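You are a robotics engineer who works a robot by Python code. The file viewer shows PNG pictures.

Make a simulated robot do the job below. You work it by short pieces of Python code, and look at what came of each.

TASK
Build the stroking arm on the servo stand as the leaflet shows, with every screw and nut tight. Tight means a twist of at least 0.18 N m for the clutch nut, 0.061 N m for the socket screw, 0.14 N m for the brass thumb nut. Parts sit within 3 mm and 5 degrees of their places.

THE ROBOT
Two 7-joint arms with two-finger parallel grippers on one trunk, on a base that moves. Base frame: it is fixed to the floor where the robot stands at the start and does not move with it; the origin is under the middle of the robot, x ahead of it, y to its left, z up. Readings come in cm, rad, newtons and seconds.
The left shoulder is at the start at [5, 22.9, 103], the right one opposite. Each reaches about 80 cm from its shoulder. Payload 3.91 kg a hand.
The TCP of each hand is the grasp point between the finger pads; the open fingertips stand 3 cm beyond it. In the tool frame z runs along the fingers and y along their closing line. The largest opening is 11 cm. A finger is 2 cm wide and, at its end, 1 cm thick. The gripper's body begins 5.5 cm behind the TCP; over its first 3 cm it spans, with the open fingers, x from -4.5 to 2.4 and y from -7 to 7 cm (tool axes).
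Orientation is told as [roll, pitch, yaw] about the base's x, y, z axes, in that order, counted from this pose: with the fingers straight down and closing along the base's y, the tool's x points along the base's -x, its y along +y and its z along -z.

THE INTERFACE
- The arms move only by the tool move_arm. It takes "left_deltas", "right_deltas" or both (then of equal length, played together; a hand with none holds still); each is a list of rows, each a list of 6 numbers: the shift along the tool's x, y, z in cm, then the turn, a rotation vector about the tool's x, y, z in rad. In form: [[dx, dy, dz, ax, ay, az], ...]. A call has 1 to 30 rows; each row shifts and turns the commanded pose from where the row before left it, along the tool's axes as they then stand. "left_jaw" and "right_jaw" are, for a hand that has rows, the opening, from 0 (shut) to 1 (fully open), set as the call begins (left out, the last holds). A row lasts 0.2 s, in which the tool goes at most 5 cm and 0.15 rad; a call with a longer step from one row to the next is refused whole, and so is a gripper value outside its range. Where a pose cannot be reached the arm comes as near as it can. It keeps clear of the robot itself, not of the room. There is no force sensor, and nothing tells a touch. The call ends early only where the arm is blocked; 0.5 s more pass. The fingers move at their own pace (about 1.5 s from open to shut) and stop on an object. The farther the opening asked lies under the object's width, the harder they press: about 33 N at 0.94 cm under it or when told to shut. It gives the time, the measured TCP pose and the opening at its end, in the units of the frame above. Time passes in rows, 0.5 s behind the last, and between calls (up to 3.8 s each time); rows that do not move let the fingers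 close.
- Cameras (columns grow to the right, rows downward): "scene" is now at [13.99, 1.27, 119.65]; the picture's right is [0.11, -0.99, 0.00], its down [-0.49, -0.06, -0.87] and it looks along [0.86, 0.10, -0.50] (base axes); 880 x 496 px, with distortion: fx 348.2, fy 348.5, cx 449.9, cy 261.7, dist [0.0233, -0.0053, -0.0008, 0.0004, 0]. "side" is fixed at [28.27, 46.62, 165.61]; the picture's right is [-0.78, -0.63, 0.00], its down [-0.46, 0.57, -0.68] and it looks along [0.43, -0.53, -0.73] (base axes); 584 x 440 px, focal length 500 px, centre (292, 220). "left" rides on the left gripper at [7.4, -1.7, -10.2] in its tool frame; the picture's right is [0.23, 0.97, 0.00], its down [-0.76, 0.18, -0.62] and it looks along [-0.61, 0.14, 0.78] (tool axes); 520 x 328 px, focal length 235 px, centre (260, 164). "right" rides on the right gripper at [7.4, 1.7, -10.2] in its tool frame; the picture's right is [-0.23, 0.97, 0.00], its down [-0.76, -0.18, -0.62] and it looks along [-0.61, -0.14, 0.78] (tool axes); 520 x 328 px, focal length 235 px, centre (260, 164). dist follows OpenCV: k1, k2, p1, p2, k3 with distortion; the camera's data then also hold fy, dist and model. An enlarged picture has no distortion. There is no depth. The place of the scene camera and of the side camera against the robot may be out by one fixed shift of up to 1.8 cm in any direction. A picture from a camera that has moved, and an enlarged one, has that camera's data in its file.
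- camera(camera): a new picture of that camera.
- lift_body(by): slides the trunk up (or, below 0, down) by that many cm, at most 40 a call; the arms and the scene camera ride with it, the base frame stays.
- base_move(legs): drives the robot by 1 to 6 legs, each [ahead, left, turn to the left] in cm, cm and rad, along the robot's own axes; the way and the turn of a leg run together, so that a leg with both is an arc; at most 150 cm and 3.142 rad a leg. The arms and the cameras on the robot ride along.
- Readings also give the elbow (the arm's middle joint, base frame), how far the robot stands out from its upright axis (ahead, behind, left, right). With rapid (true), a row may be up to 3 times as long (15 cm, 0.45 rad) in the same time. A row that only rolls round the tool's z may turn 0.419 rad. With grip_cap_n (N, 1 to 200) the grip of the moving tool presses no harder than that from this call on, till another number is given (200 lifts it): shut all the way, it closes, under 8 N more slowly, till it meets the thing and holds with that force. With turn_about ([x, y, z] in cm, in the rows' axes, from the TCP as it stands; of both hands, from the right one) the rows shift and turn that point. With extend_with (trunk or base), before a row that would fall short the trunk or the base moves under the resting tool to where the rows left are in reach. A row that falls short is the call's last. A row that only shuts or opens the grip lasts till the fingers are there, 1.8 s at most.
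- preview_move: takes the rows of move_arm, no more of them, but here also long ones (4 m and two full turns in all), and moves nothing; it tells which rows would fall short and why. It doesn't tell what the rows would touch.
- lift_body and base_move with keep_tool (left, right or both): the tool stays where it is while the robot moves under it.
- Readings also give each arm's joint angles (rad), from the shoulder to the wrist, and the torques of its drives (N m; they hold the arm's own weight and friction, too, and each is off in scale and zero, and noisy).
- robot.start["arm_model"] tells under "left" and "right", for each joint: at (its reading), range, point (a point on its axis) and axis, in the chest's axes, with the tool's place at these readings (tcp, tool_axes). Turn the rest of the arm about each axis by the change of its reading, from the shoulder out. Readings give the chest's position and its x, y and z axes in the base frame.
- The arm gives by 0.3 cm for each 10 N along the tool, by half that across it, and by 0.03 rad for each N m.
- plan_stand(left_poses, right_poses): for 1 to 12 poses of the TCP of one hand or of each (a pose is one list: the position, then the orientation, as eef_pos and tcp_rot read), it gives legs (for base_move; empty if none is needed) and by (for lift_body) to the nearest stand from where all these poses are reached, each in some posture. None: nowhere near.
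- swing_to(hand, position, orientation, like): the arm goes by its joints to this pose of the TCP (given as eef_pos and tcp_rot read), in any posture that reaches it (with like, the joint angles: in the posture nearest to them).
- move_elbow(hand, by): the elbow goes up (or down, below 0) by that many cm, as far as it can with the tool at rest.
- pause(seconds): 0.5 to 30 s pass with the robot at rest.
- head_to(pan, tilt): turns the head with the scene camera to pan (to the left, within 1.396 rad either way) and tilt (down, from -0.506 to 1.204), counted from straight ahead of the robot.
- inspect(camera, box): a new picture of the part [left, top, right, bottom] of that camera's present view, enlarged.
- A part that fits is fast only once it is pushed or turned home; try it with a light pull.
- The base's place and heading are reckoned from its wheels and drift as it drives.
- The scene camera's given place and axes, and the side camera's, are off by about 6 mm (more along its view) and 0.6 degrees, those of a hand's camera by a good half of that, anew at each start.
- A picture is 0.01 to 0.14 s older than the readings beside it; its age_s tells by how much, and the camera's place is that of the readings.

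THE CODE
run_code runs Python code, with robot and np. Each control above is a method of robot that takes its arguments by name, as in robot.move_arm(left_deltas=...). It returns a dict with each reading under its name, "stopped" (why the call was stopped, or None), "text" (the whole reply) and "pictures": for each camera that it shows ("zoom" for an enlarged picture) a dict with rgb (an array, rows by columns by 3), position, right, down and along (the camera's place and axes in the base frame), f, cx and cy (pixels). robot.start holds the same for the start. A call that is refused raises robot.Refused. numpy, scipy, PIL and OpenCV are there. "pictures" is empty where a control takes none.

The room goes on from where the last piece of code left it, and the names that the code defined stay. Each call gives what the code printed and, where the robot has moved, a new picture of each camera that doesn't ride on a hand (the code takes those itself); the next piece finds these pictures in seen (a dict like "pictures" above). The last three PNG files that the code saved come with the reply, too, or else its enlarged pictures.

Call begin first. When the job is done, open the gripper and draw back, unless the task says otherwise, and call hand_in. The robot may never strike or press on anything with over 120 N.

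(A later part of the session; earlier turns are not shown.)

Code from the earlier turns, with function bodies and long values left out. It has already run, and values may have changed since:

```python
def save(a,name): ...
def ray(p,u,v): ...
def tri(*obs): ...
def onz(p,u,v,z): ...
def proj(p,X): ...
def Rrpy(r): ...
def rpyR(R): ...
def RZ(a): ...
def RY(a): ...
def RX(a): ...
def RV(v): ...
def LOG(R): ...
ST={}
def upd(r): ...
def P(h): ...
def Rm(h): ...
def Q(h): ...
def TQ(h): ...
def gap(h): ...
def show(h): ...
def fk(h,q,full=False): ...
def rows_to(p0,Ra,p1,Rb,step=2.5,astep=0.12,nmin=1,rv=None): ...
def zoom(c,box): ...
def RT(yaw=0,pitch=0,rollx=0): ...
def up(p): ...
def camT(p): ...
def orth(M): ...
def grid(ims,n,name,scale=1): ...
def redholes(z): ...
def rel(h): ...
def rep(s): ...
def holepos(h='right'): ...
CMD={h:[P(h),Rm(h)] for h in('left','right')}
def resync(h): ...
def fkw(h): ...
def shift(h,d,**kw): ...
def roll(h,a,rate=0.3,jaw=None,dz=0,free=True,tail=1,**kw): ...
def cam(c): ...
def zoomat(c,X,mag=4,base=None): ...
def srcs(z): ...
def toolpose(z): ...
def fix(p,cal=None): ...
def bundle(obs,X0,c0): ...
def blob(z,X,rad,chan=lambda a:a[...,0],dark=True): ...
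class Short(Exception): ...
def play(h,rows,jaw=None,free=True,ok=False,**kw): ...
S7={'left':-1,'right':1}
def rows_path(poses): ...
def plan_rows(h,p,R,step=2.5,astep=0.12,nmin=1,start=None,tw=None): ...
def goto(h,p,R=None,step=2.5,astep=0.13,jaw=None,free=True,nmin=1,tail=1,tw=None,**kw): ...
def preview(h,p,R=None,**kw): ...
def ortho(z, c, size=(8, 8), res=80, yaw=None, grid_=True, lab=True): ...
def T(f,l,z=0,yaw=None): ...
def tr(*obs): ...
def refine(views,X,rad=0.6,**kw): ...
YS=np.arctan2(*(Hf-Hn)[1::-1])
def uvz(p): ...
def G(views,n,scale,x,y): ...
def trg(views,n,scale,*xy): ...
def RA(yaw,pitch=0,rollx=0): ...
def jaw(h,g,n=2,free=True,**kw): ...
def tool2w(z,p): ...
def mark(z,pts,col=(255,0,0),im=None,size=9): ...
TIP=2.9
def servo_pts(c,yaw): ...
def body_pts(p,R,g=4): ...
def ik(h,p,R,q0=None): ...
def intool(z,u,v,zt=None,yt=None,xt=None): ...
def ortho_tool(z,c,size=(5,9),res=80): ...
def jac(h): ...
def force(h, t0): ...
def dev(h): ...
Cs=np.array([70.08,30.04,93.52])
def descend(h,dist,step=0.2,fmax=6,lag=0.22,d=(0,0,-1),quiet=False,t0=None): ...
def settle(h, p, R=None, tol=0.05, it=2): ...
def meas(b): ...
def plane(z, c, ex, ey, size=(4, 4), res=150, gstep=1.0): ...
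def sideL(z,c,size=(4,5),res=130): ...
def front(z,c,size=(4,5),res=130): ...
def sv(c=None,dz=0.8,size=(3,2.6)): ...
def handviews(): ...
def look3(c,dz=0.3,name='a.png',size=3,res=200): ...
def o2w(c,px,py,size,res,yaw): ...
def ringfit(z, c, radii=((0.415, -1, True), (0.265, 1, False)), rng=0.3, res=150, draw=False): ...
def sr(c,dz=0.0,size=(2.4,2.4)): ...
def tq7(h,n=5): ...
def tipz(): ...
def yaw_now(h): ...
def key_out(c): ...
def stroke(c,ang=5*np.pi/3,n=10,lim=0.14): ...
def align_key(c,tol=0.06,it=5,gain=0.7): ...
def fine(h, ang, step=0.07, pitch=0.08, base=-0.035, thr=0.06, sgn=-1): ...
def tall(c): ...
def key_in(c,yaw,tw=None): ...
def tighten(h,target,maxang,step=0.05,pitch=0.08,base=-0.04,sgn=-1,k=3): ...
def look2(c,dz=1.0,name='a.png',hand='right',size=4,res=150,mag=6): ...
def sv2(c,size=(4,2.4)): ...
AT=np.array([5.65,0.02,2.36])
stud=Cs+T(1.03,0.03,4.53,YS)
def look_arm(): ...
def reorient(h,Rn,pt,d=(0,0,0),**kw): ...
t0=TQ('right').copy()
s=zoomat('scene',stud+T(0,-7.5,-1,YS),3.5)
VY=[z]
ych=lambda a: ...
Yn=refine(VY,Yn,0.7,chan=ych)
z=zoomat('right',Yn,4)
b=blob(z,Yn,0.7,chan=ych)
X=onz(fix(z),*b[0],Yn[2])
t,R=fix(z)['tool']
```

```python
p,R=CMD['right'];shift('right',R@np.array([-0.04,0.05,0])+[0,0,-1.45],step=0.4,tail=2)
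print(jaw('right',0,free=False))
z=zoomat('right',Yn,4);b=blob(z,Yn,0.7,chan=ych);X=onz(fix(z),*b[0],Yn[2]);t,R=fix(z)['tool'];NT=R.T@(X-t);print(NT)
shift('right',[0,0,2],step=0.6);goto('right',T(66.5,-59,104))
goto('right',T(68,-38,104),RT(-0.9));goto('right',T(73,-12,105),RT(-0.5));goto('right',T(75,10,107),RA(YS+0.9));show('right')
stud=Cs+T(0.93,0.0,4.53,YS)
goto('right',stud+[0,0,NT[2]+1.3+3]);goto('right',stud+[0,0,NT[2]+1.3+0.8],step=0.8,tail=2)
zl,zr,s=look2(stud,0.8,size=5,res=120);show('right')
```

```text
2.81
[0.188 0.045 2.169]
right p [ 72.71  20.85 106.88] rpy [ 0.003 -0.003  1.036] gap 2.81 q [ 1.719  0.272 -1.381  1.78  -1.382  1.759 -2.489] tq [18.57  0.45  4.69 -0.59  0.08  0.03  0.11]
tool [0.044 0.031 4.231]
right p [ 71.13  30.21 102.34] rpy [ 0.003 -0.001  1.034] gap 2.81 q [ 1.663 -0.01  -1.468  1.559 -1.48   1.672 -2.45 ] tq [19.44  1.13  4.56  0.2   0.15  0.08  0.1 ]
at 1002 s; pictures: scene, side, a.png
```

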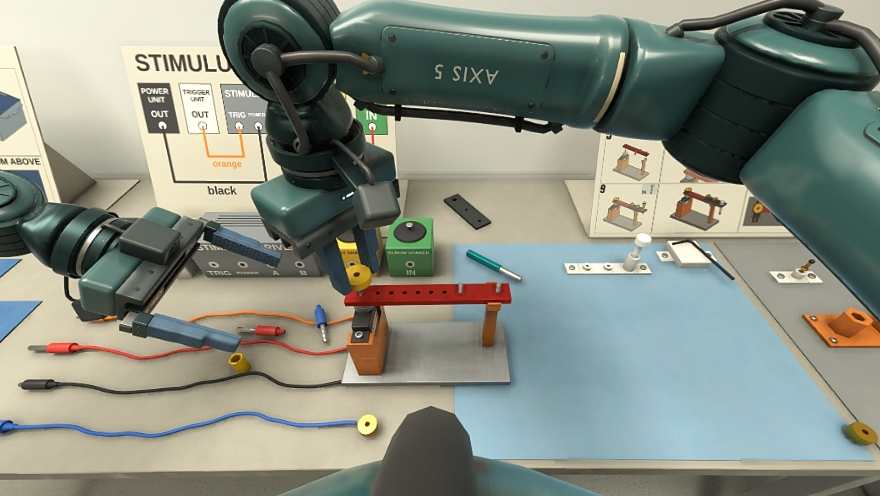

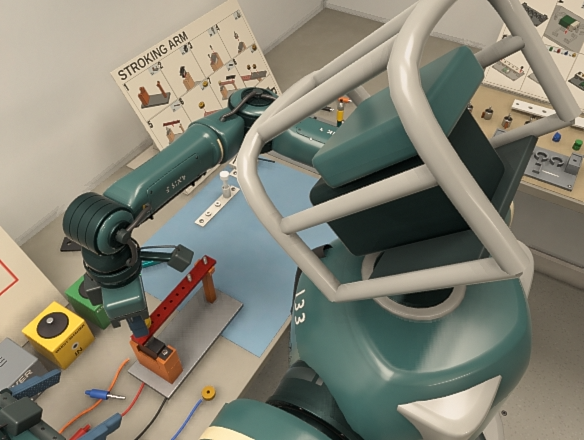

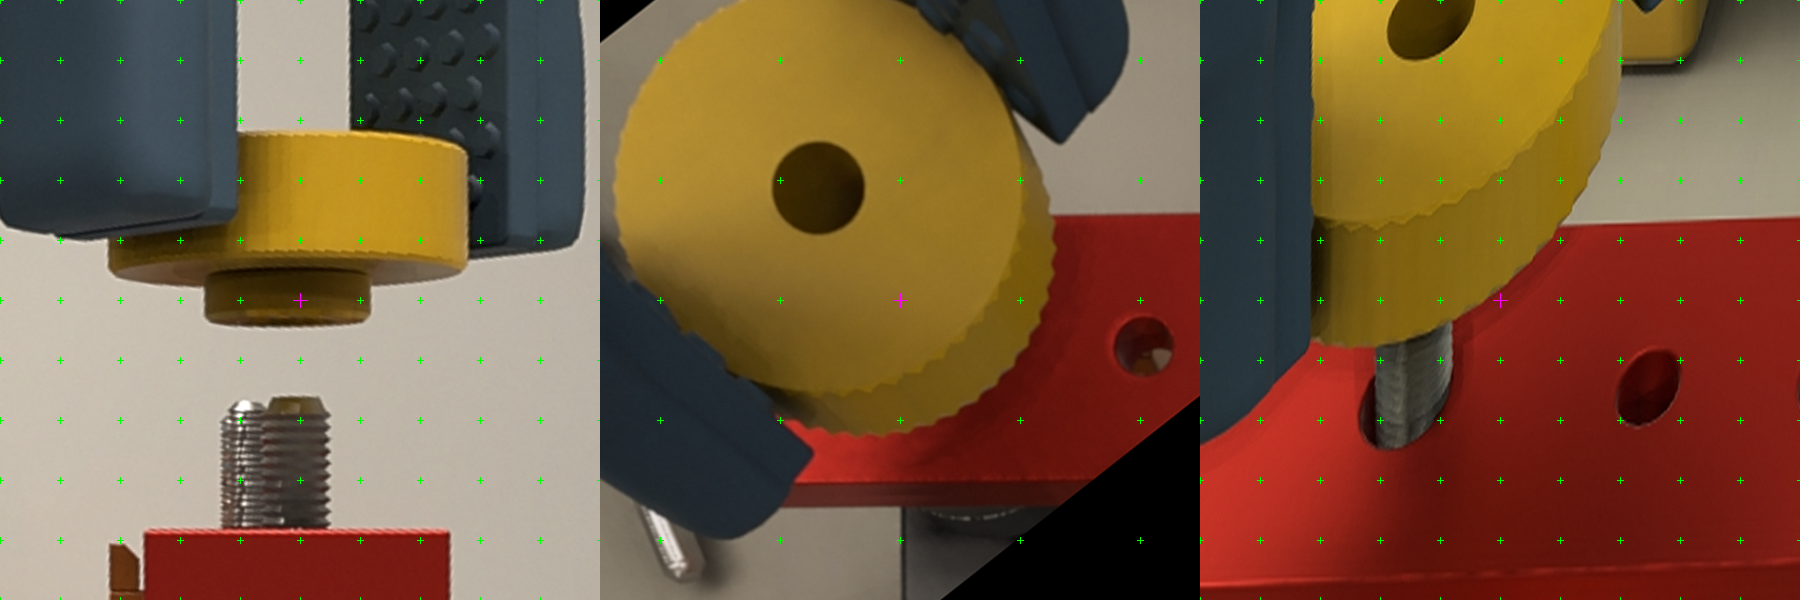

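```python
shift('right',T(0.05,0.09,-0.5,YS),step=0.25,tail=2,free=False)
zl,zr,s=look2(stud,0.3,size=5,res=120);print(RZ(-YS)@(tool2w(zr,NT)-stud))
```

```text
tool [0.023 0.094 3.749]
[-0.13  -0.02   1.579]
at 1003 s; pictures: scene, side, a.png
```

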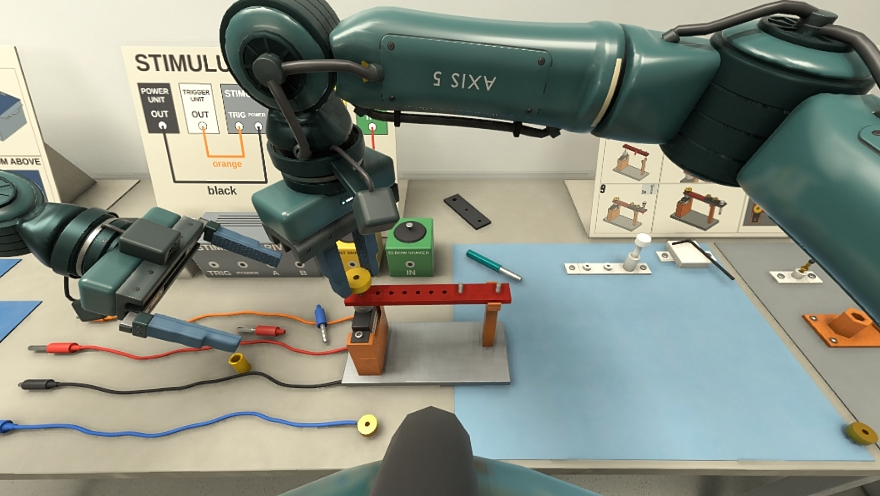

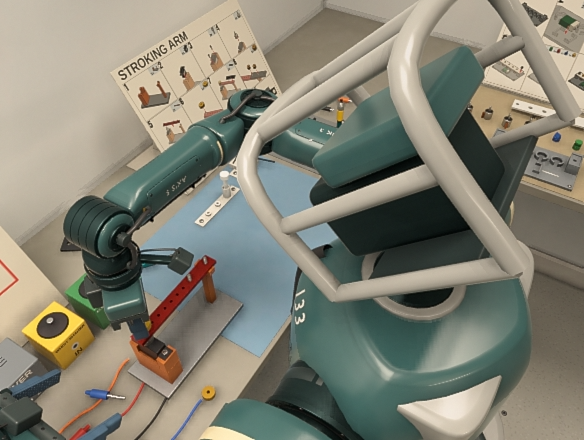

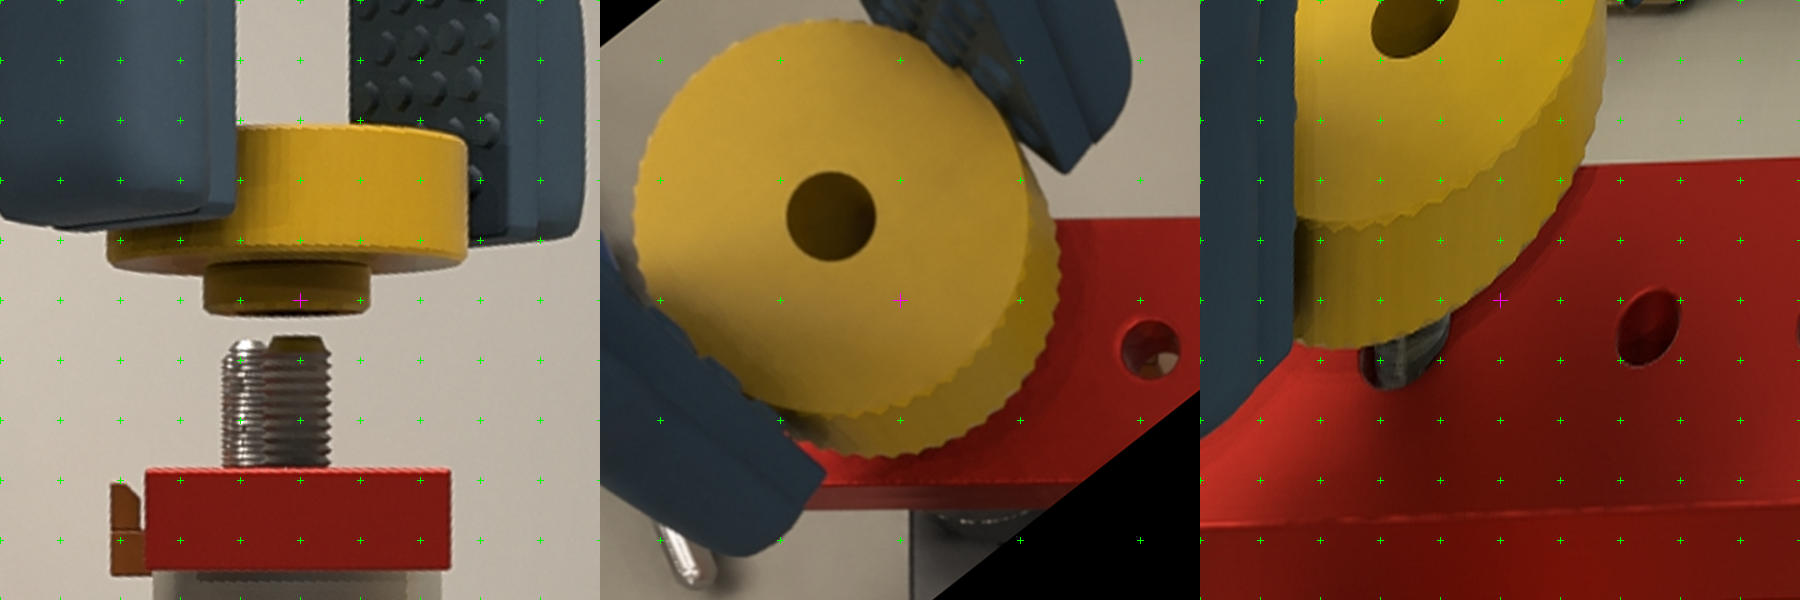

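```python
shift('right',T(0.08,0.01,0,YS),free=False,tail=2)
t0=TQ('right').copy()
print(descend('right',1.2,0.1,fmax=4,lag=0.28,t0=t0))
zl,zr,s=look2(stud,0.0,size=5,res=120);print(RZ(-YS)@(tool2w(zr,NT)-stud))
```

```text
0 cmd z 101.72 dev [-0.03  0.03  0.04] F [ 0.  -0.2  1.4]
1 cmd z 101.62 dev [-0.03  0.06 -0.  ] F [-0.2 -0.3  1.7]
2 cmd z 101.52 dev [0.01 0.04 0.01] F [-0.3 -0.3  1.6]
3 cmd z 101.42 dev [-0.17  0.04 -0.02] F [-0.4 -0.4  1.5]
4 cmd z 101.32 dev [-0.17  0.04  0.08] F [-0.4  0.2  0.7]
5 cmd z 101.22 dev [-0.16  0.04  0.13] F [-0.3 -0.   0.9]
6 cmd z 101.12 dev [-0.19  0.    0.07] F [-0.2 -0.1  0.6]
7 cmd z 101.02 dev [-0.18  0.02 -0.03] F [-0.8  0.2  1.6]
8 cmd z 100.92 dev [-0.12  0.04  0.02] F [-0.9  0.8 -0.2]
9 cmd z 100.82 dev [-0.15  0.06  0.11] F [-0.6  0.3  2.3]
10 cmd z 100.72 dev [-0.15  0.06  0.21] F [0.  0.2 5.3]
False
tool [0.073 0.152 2.805]
[-0.077  0.035  0.635]
at 1009 s; pictures: scene, side, a.png
```

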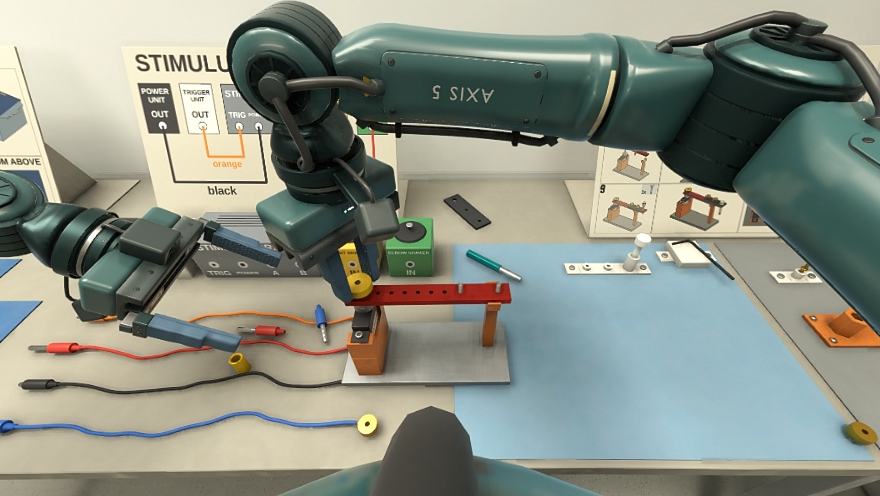

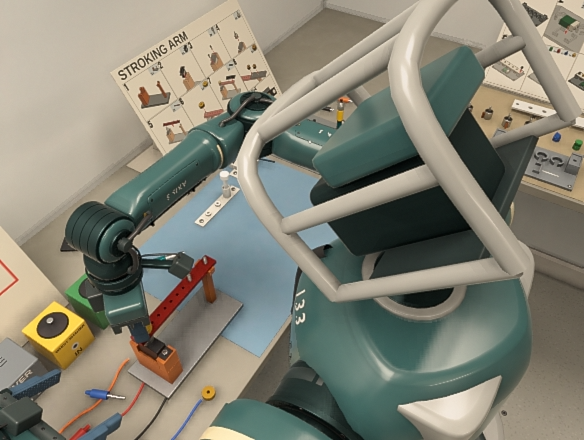

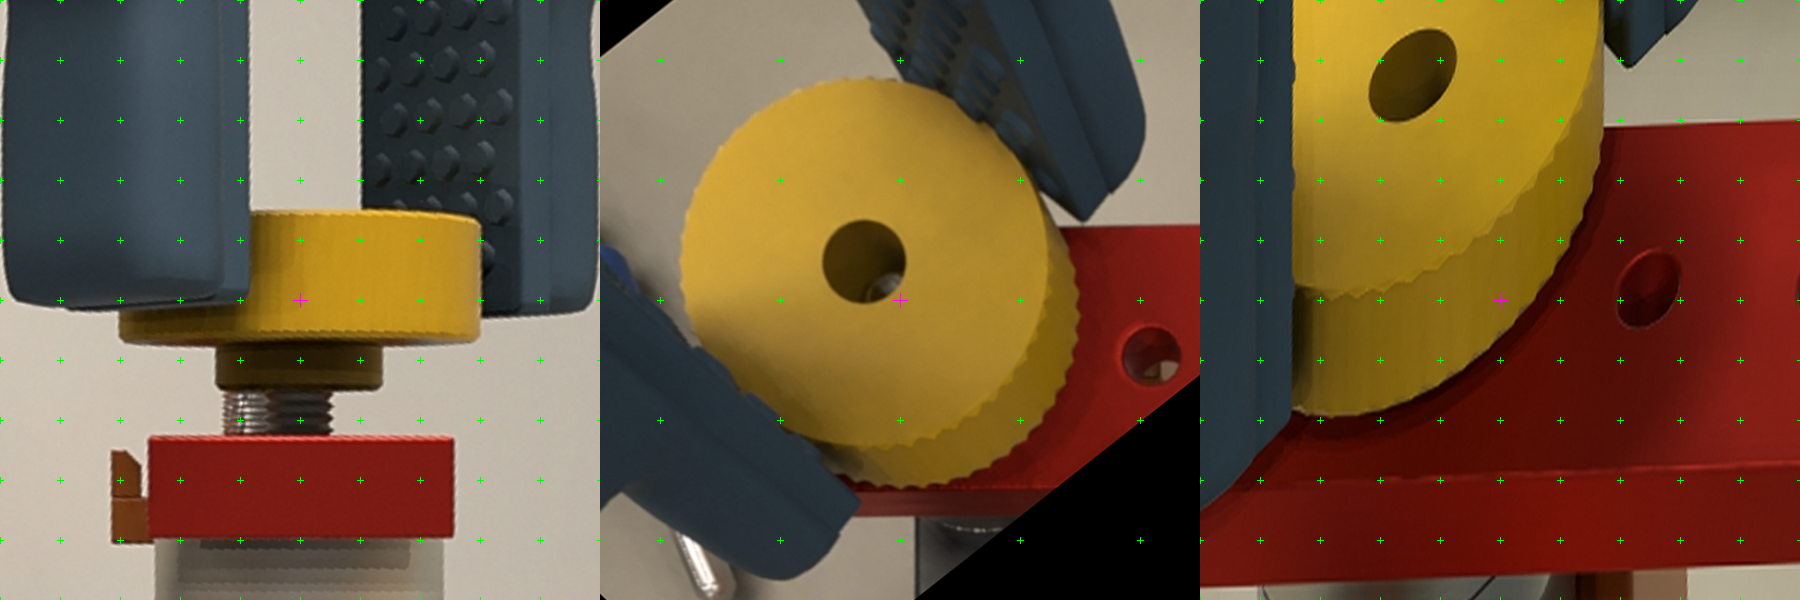

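```python
def turn(h,ang,pt,pitch=0.1,rate=0.15,tail=1,jaw=None,free=False):
    n=max(1,int(np.ceil(abs(ang)/rate)));a=ang/n;e=np.array([pt[0],pt[1],0.]);d=e-RZ(a)@e
    return play(h,[[d[0],d[1],pitch*a/2/np.pi,0,0,a]]*n+[[0]*6]*tail,jaw,free)
def sv3(c,size=(3.6,2.4),res=100): return sideL(zoomat('left',c,6),c,size,res)
NC=stud+[0,0,-0.8]
ims=[sv3(NC)]
for i in range(10):
    turn('right',0.52,NT)
    print(i,'q7 %.2f'%Q('right')[6],'tq7 %.2f'%TQ('right')[6],'dev',np.round(dev('right'),2),'F',np.round(force('right',t0),1),gap('right'))
    if TQ('right')[6]>0.25: break
    if i%2: ims.append(sv3(NC))
grid(ims,3,'a.png',1.6)
```

```text
0 q7 -1.93 tq7 0.10 dev [-0.09  0.1   0.18] F [0.3 0.1 6. ] 2.81
1 q7 -1.42 tq7 0.05 dev [-0.09  0.13  0.21] F [-0.6  1.9  4.8] 2.81
2 q7 -0.89 tq7 0.09 dev [-0.06  0.23  0.17] F [-0.5  1.8  4.5] 2.81
3 q7 -0.37 tq7 0.04 dev [-0.04  0.15  0.15] F [1.8 1.3 4.8] 2.81
4 q7 0.15 tq7 0.06 dev [-0.03  0.17  0.15] F [2.7 1.3 2.7] 2.81
5 q7 0.67 tq7 0.09 dev [0.05 0.15 0.16] F [2.7 1.1 3.6] 2.81
6 q7 1.20 tq7 0.10 dev [-0.03  0.08  0.15] F [2.7 1.2 3.6] 2.81
7 q7 1.71 tq7 0.09 dev [0.05 0.04 0.15] F [ 0.6 -2.5  3.1] 2.81
8 q7 2.22 tq7 0.12 dev [0.04 0.07 0.15] F [-1.6 -2.5  3.6] 2.81
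9 q7 2.73 tq7 0.13 dev [0.03 0.02 0.11] F [-1.3  0.1  3.5] 2.81
at 1021 s; pictures: scene, side, a.png
```

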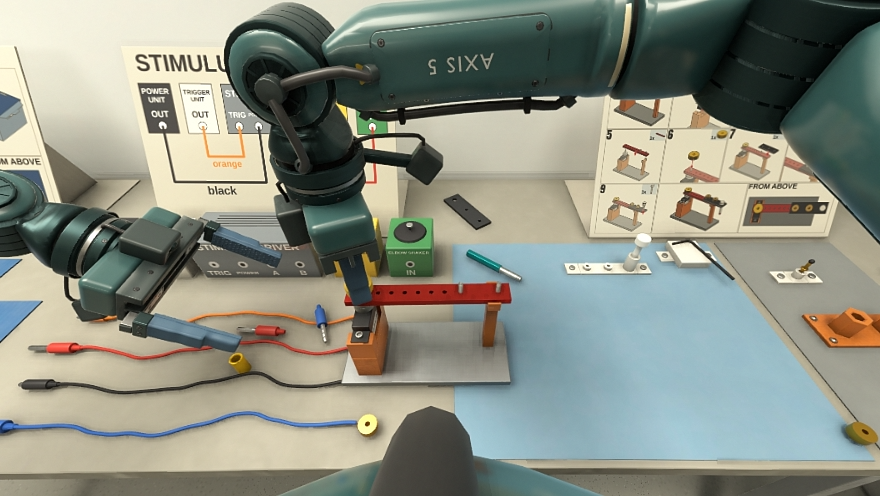

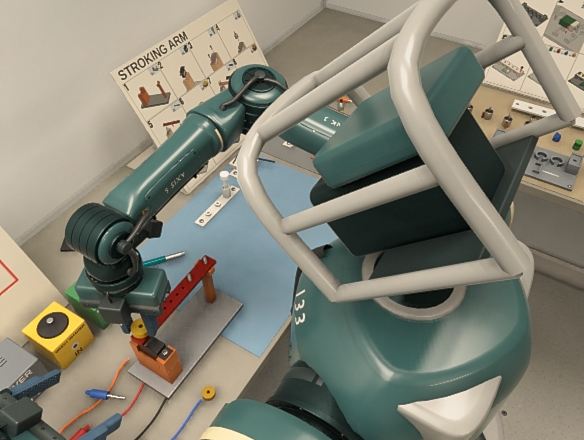

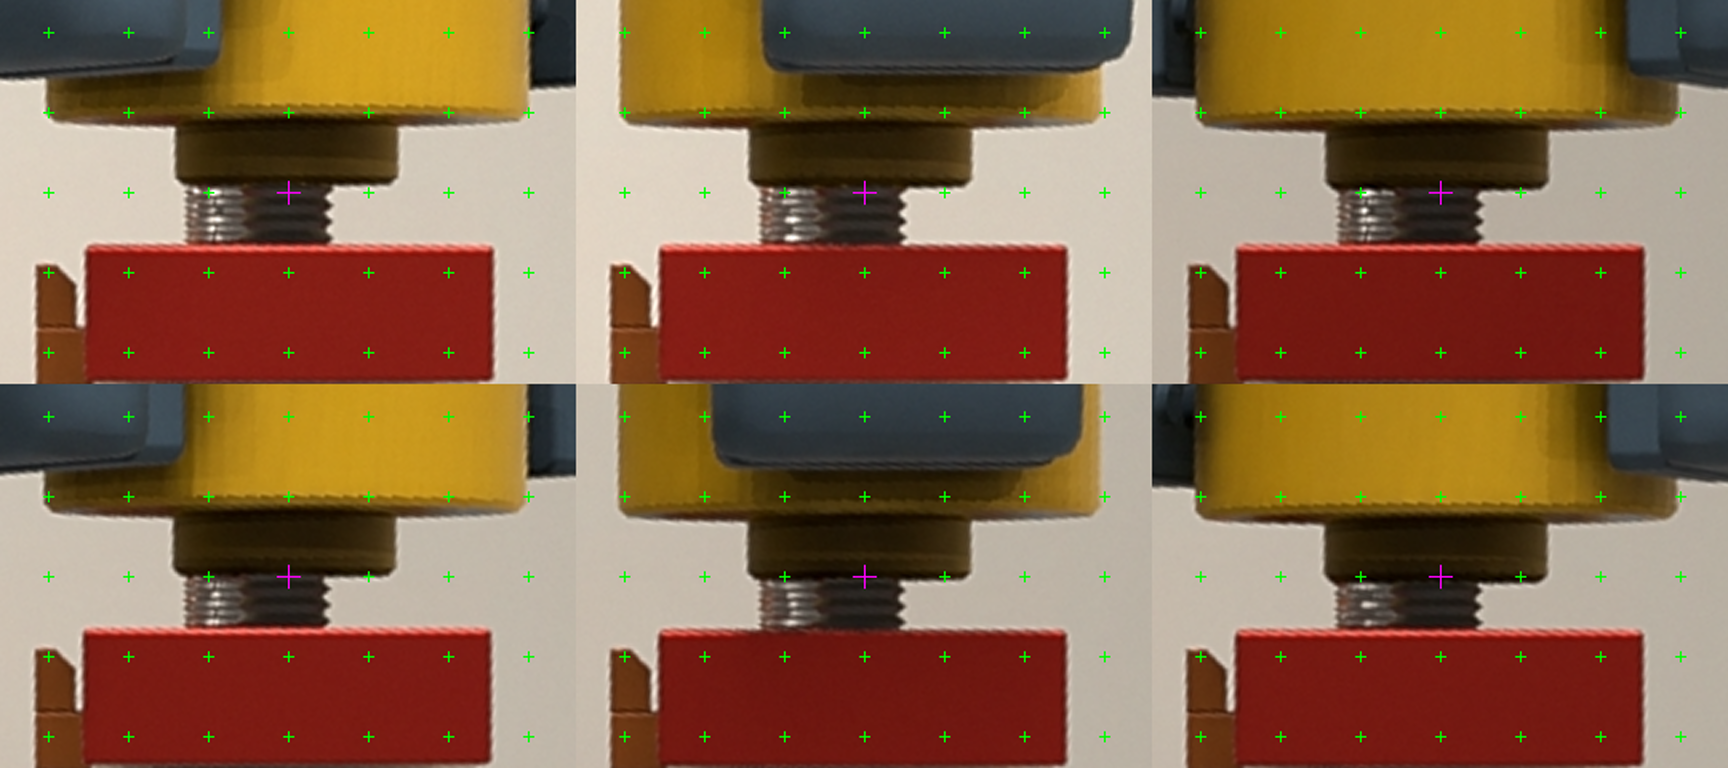

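```python
def nut_in_tool(h,c,r,mag=4):
    z=zoomat(h,c,mag);X,sc_,im=ringfit(z,c,radii=((r,0,True),(0.32,1,False)),rng=0.3,res=100);t,R=fix(z)['tool'];return R.T@(X-t),X,sc_,im
def regrip(h,c,r,back,depth=0.73,open_=None,mag=4):
    jaw(h,open_ or 2*r+1.2,free=False)
    R=CMD[h][1];p=c+[0,0,TIP-depth]
    goto(h,p,R,free=True,step=0.3)
    roll(h,-back,rate=0.38,tail=2)
    for i in range(3):
        e,X,sc_,im=nut_in_tool(h,c,r,mag)
        if np.linalg.norm(e[:2])<0.06 or i==2: break
        shift(h,0.75*CMD[h][1]@np.r_[e[:2],0],free=False,tail=2)
    jaw(h,0,free=False)
    e2,X,sc_,im=nut_in_tool(h,c,r,mag);print('  regrip',i,np.round(e,2),np.round(e2,2),'score %.1f'%sc_,'gap',gap(h),'q7 %.2f'%Q(h)[6])
    return np.array([e2[0],e[1],0]),im
def nstroke(h,pt,ang,n,pitch,lim,base):
    out=[];sg=S7[h]
    for i in range(n):
        turn(h,ang/n,pt,pitch);out.append(round(float(sg*(TQ(h)[6]-base)),2))
        if out[-1]>lim and (len(out)>1 and out[-2]>lim*0.6 or out[-1]>lim*1.5): print('  torque up',out);return (i+1)*ang/n
    print('  net',out,'F dev',np.round(dev(h),2));return None
ArmTop=stud[2]-1.13
Nc=np.r_[stud[:2]+T(-0.07,-0.01,0,YS)[:2],ArmTop+0.30+1.4]
ims=[];dbg=[]
for k in range(3):
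    pt,im=regrip('right',Nc,1.48,5.2);dbg.append(im)
    r=nstroke('right',pt,5.2,10,0.1,0.12,0.085)
    if r: break
    Nc[2]-=0.083;ims.append(sv3(NC))
grid(ims,3,'a.png',1.6);grid(dbg,3,'b.png')
```

```text
regrip 0 [-0.03 -0.03  2.22] [-0.03 -0.    2.21] score 5.1 gap 2.83 q7 -2.44
  net [-0.03, -0.01, 0.06, 0.04, -0.04, -0.1, 0.06, 0.0, -0.06, 0.02] F dev [0.11 0.13 0.15]
  regrip 2 [-0.07  0.    2.28] [-0.06 -0.01  2.28] score 4.6 gap 2.79 q7 -2.44
  net [0.0, -0.01, -0.09, 0.02, 0.02, -0.04, 0.01, -0.01, 0.01, 0.0] F dev [-0.01 -0.02  0.09]
  regrip 2 [ 0.08 -0.04  2.32] [ 0.07 -0.02  2.32] score 4.2 gap 2.86 q7 -2.44
  net [0.06, -0.01, 0.04, -0.01, -0.11, 0.02, -0.03, 0.02, -0.05, 0.02] F dev [0.09 0.14 0.17]
at 1075 s; pictures: scene, side, a.png, b.png
```

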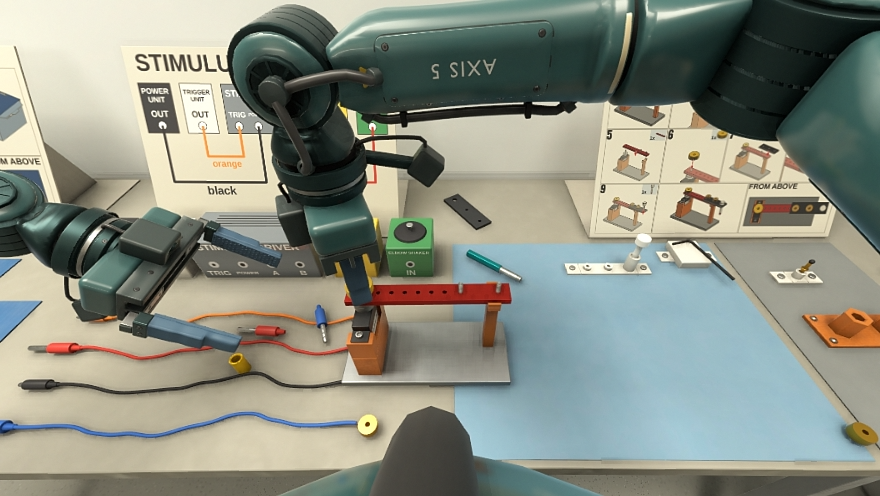

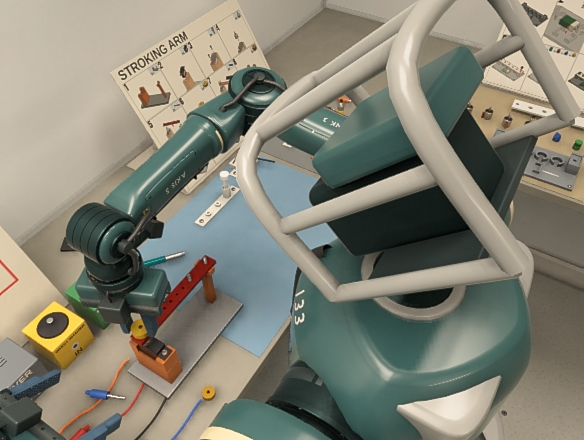

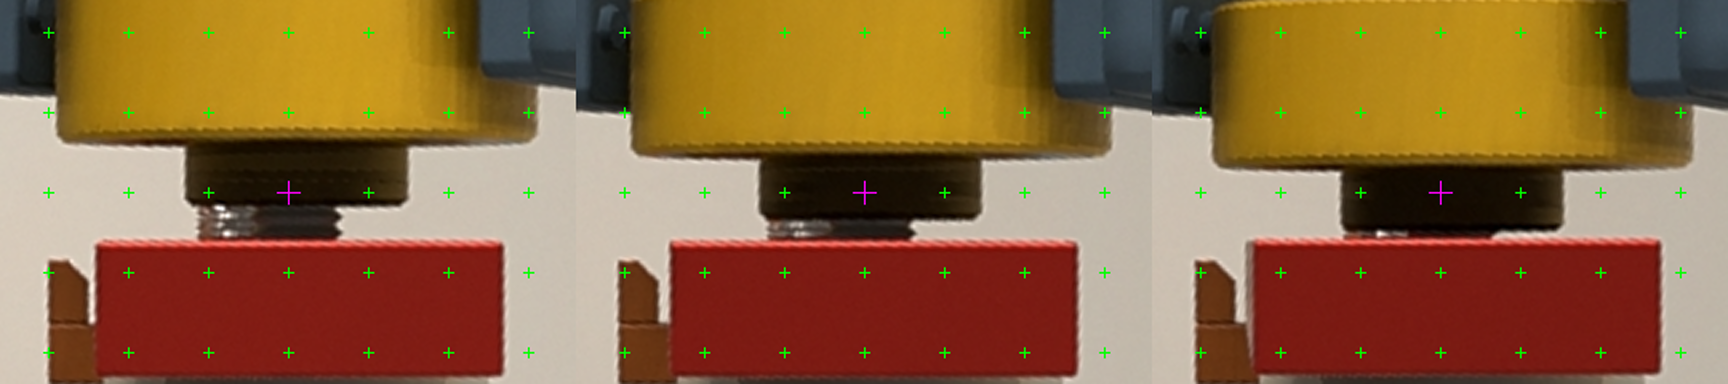

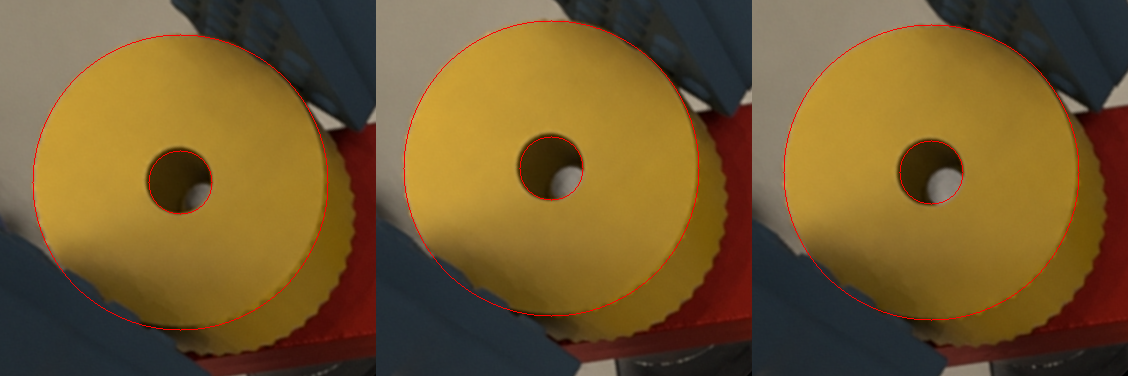

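```python
upd(robot.pause(seconds=0.5))
print(P('right'),Q('right'),gap('right'),Nc)
```

```text
[ 70.96  30.34 100.72] [ 1.789 -0.012 -1.646  1.564 -1.353  1.494  2.742] 2.85 [70.934 30.145 98.371]
at 1076 s; pictures: scene, side
```

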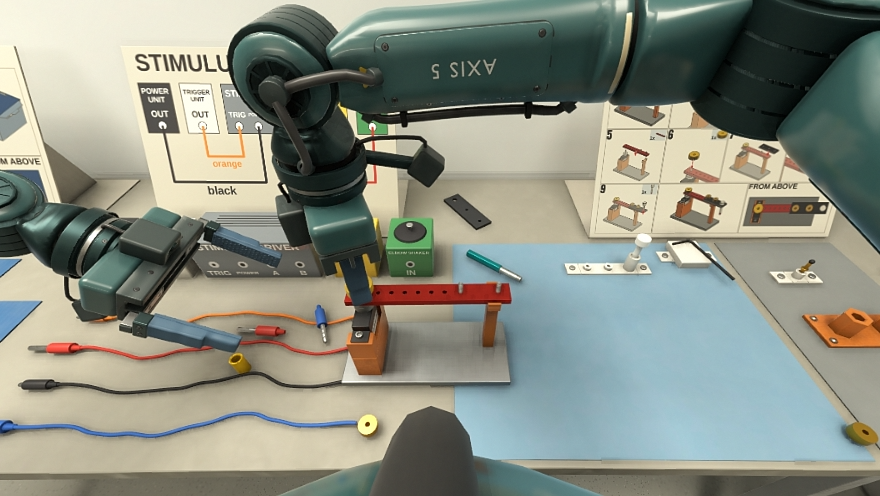

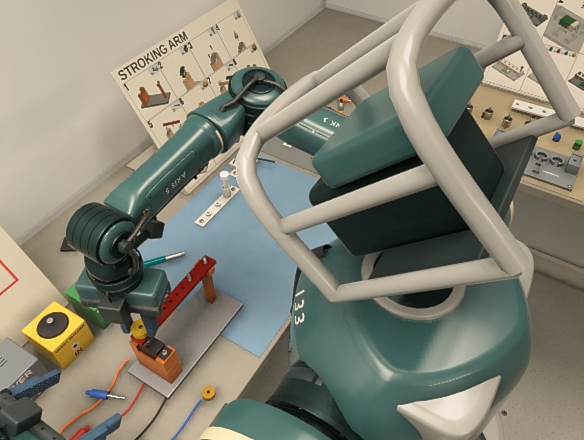

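```python
pt,im=regrip('right',Nc,1.48,5.2)
ims=[sv3(NC)]
out=[]
for i in range(8):
    turn('right',0.2,pt,0.1);out.append(round(float(TQ('right')[6]-0.085),2))
    if len(out)>1 and np.mean(out[-2:])>0.12: break
print(out,Q('right')[6],dev('right'))
ims.append(sv3(NC));grid(ims,2,'a.png',2)
```

```text
regrip 1 [-0.04 -0.01  2.36] [-0.04 -0.01  2.36] score 4.2 gap 2.82 q7 -2.44
[0.04, -0.01, -0.01, -0.01, -0.06, 0.02, -0.01, 0.06] -0.843 [0.105 0.004 0.226]
at 1089 s; pictures: scene, side, a.png
```

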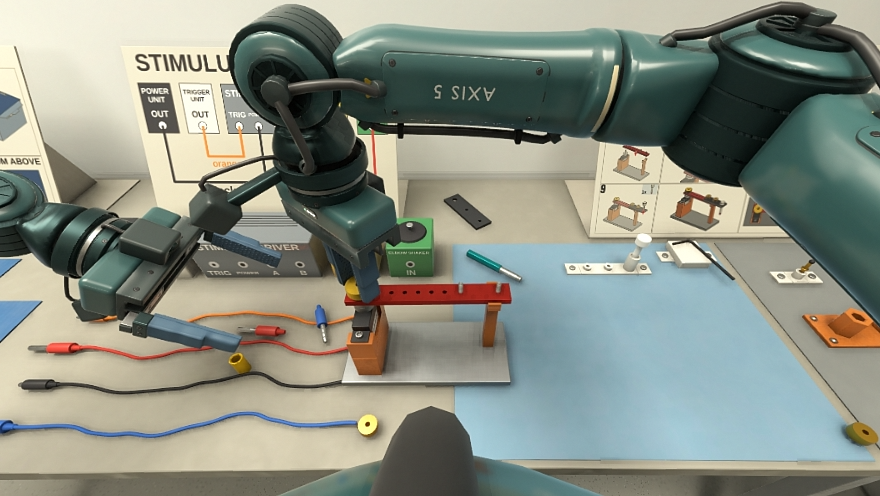

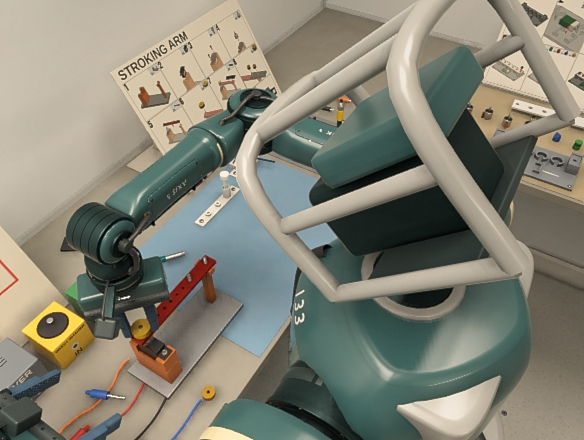

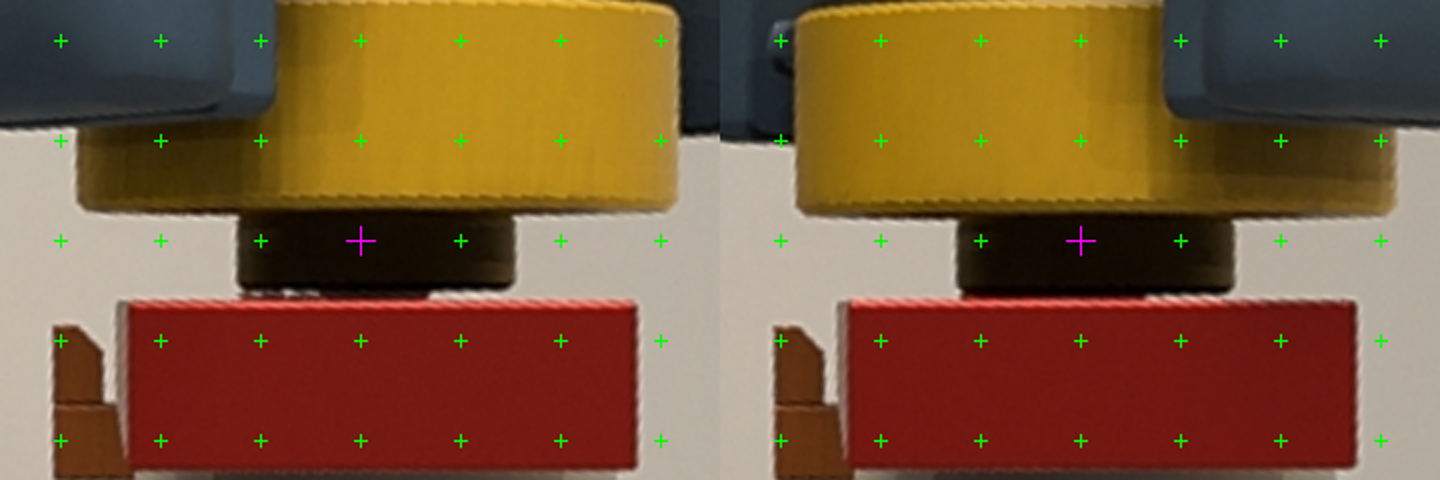

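```python
out=[]
for i in range(24):
    turn('right',0.12,pt,0.1);out.append(round(float(TQ('right')[6]-0.085),2))
    if len(out)>2 and np.mean(out[-3:])>0.13 or out[-1]>0.25: break
print(out,Q('right')[6],dev('right'))
ims=[ims[-1],sv3(NC)];grid(ims,2,'a.png',2)
```

```text
[-0.01, 0.01, 0.01, -0.01, 0.01, 0.02, -0.01, -0.01, 0.03, 0.02, 0.01, -0.01, 0.02, 0.01, 0.06, 0.04, 0.06, 0.1, 0.04, 0.06, 0.04, 0.06, 0.1, 0.14] 2.018 [0.181 0.059 0.161]
at 1102 s; pictures: scene, side, a.png
```

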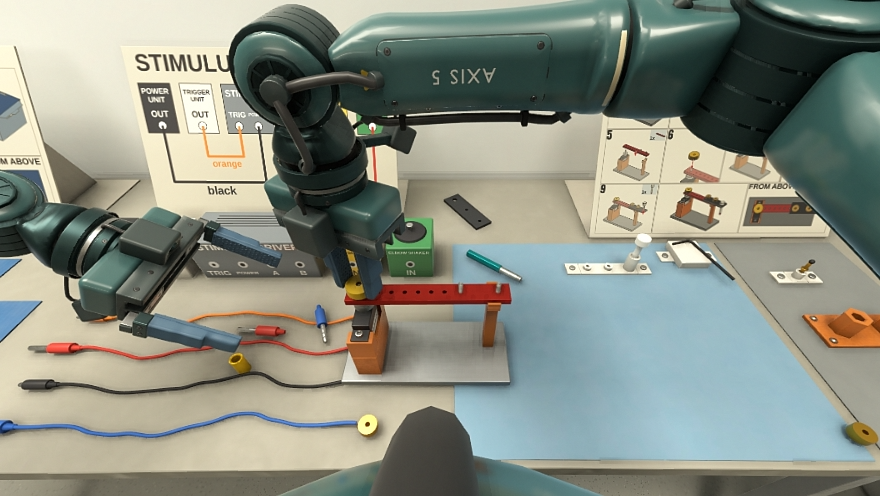

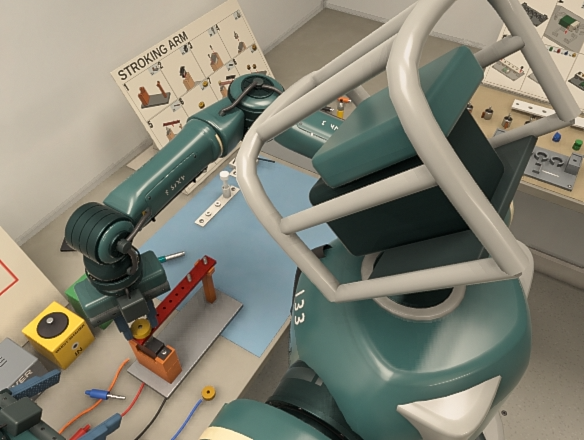

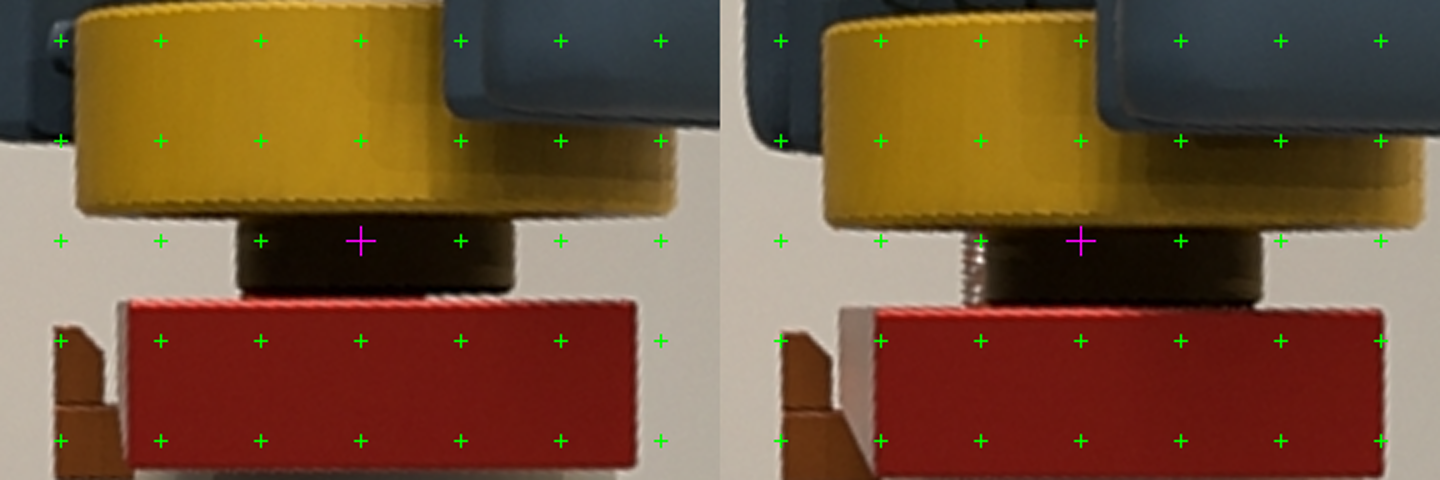

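```python
Nc=Nc+T(-0.14,0,-0.05,YS)
pt,im=regrip('right',Nc,1.48,4.2)
ims=[sv3(NC)]
out=[]
for i in range(6):
    turn('right',0.1,pt,0.1);out.append(round(float(TQ('right')[6]-0.085),2))
    if len(out)>2 and np.mean(out[-3:])>0.26 or out[-1]>0.36: break
print(out,Q('right')[6],dev('right'))
ims.append(sv3(NC));grid(ims,2,'a.png',2)
```

```text
regrip 2 [-0.01 -0.03  2.34] [-0.12  0.04  2.4 ] score 1.6 gap 2.79 q7 -2.15
[0.07, 0.09, 0.14, 0.15, 0.12, 0.17] -1.559 [0.029 0.019 0.195]
at 1113 s; pictures: scene, side, a.png
```

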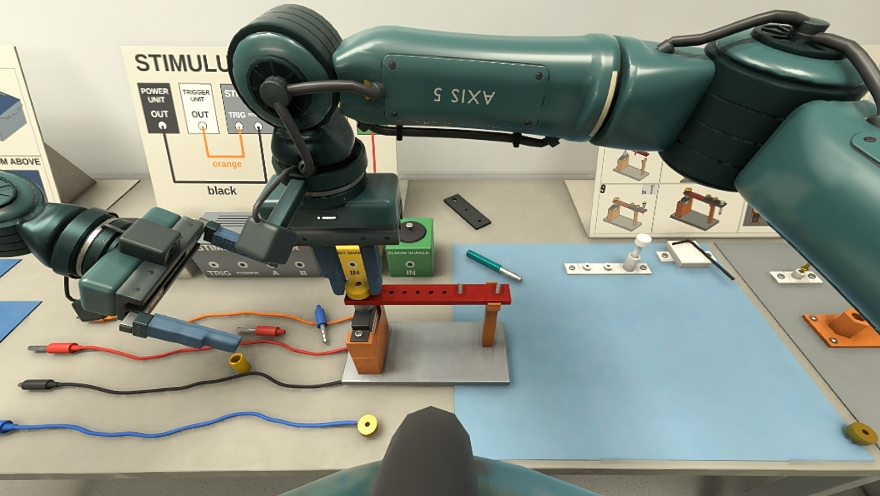

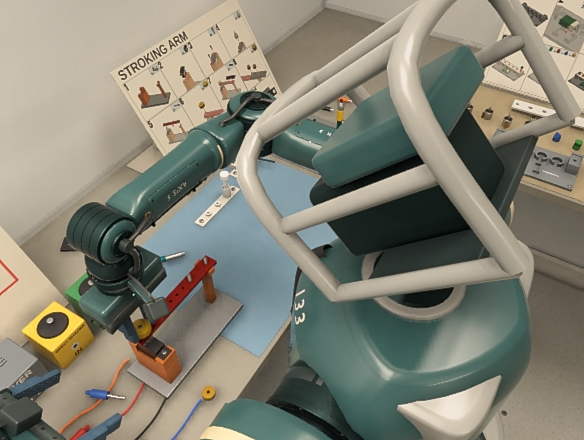

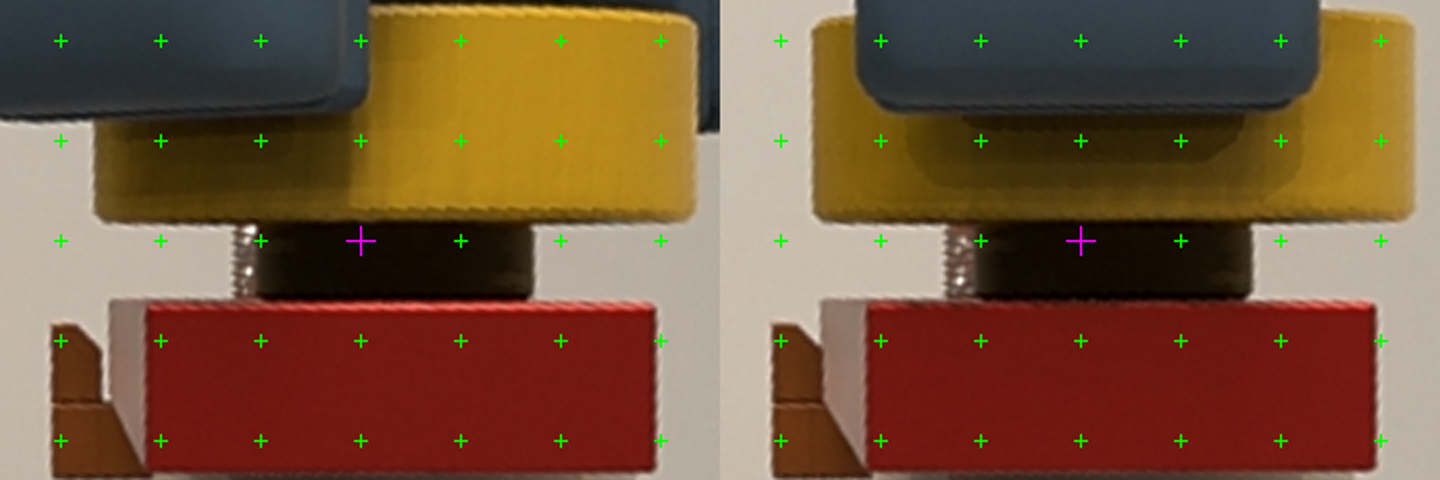

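```python
ims=[ims[-1]]
out=[]
for i in range(8):
    turn('right',0.08,pt,0.1);out.append(round(float(TQ('right')[6]-0.085),2))
    if len(out)>2 and np.mean(out[-3:])>0.27 or out[-1]>0.36: break
print(out,Q('right')[6],dev('right'))
ims.append(sv3(NC));grid(ims,2,'a.png',2)
```

```text
[0.2, 0.17, 0.16, 0.15, 0.24, 0.2, 0.22, 0.27] -0.93 [-0.008  0.098  0.186]
at 1117 s; pictures: scene, side, a.png
```

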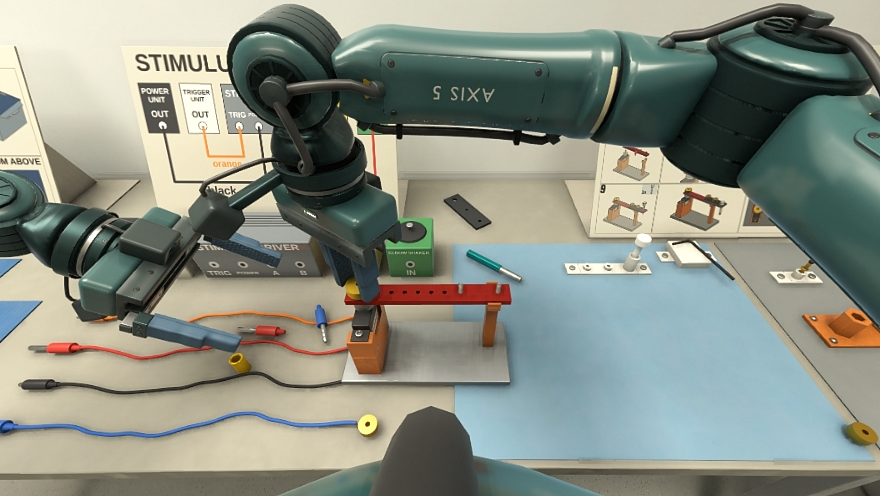

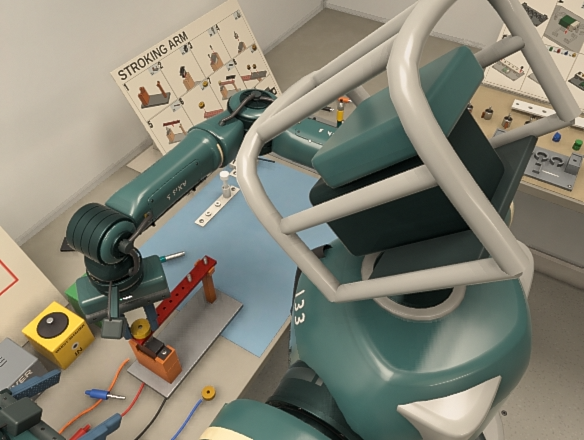

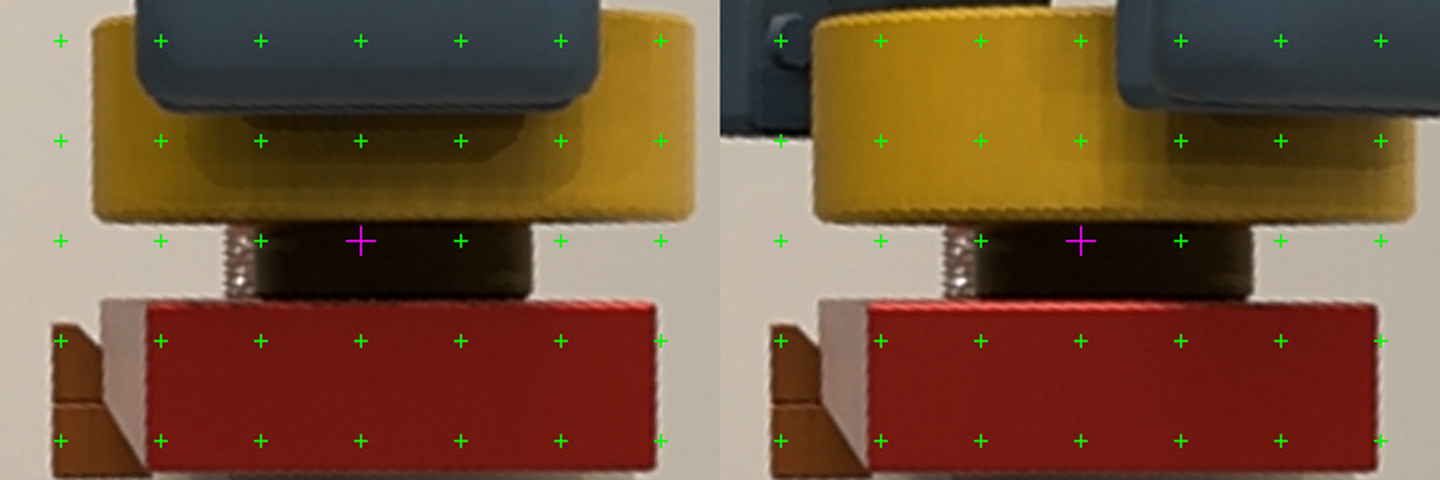

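```python
ims=[ims[-1]]
out=[]
for i in range(7):
    turn('right',0.07,pt,0.1);out.append(round(float(TQ('right')[6]-0.085),2))
    if len(out)>3 and np.mean(out[-4:])>0.275 or out[-1]>0.36: break
print(out,Q('right')[6],dev('right'))
ims.append(sv3(NC));grid(ims,2,'a.png',2)
```

```text
[0.24, 0.22, 0.26, 0.17, 0.26, 0.24, 0.3] -0.445 [0.068 0.132 0.254]
at 1121 s; pictures: scene, side, a.png
```

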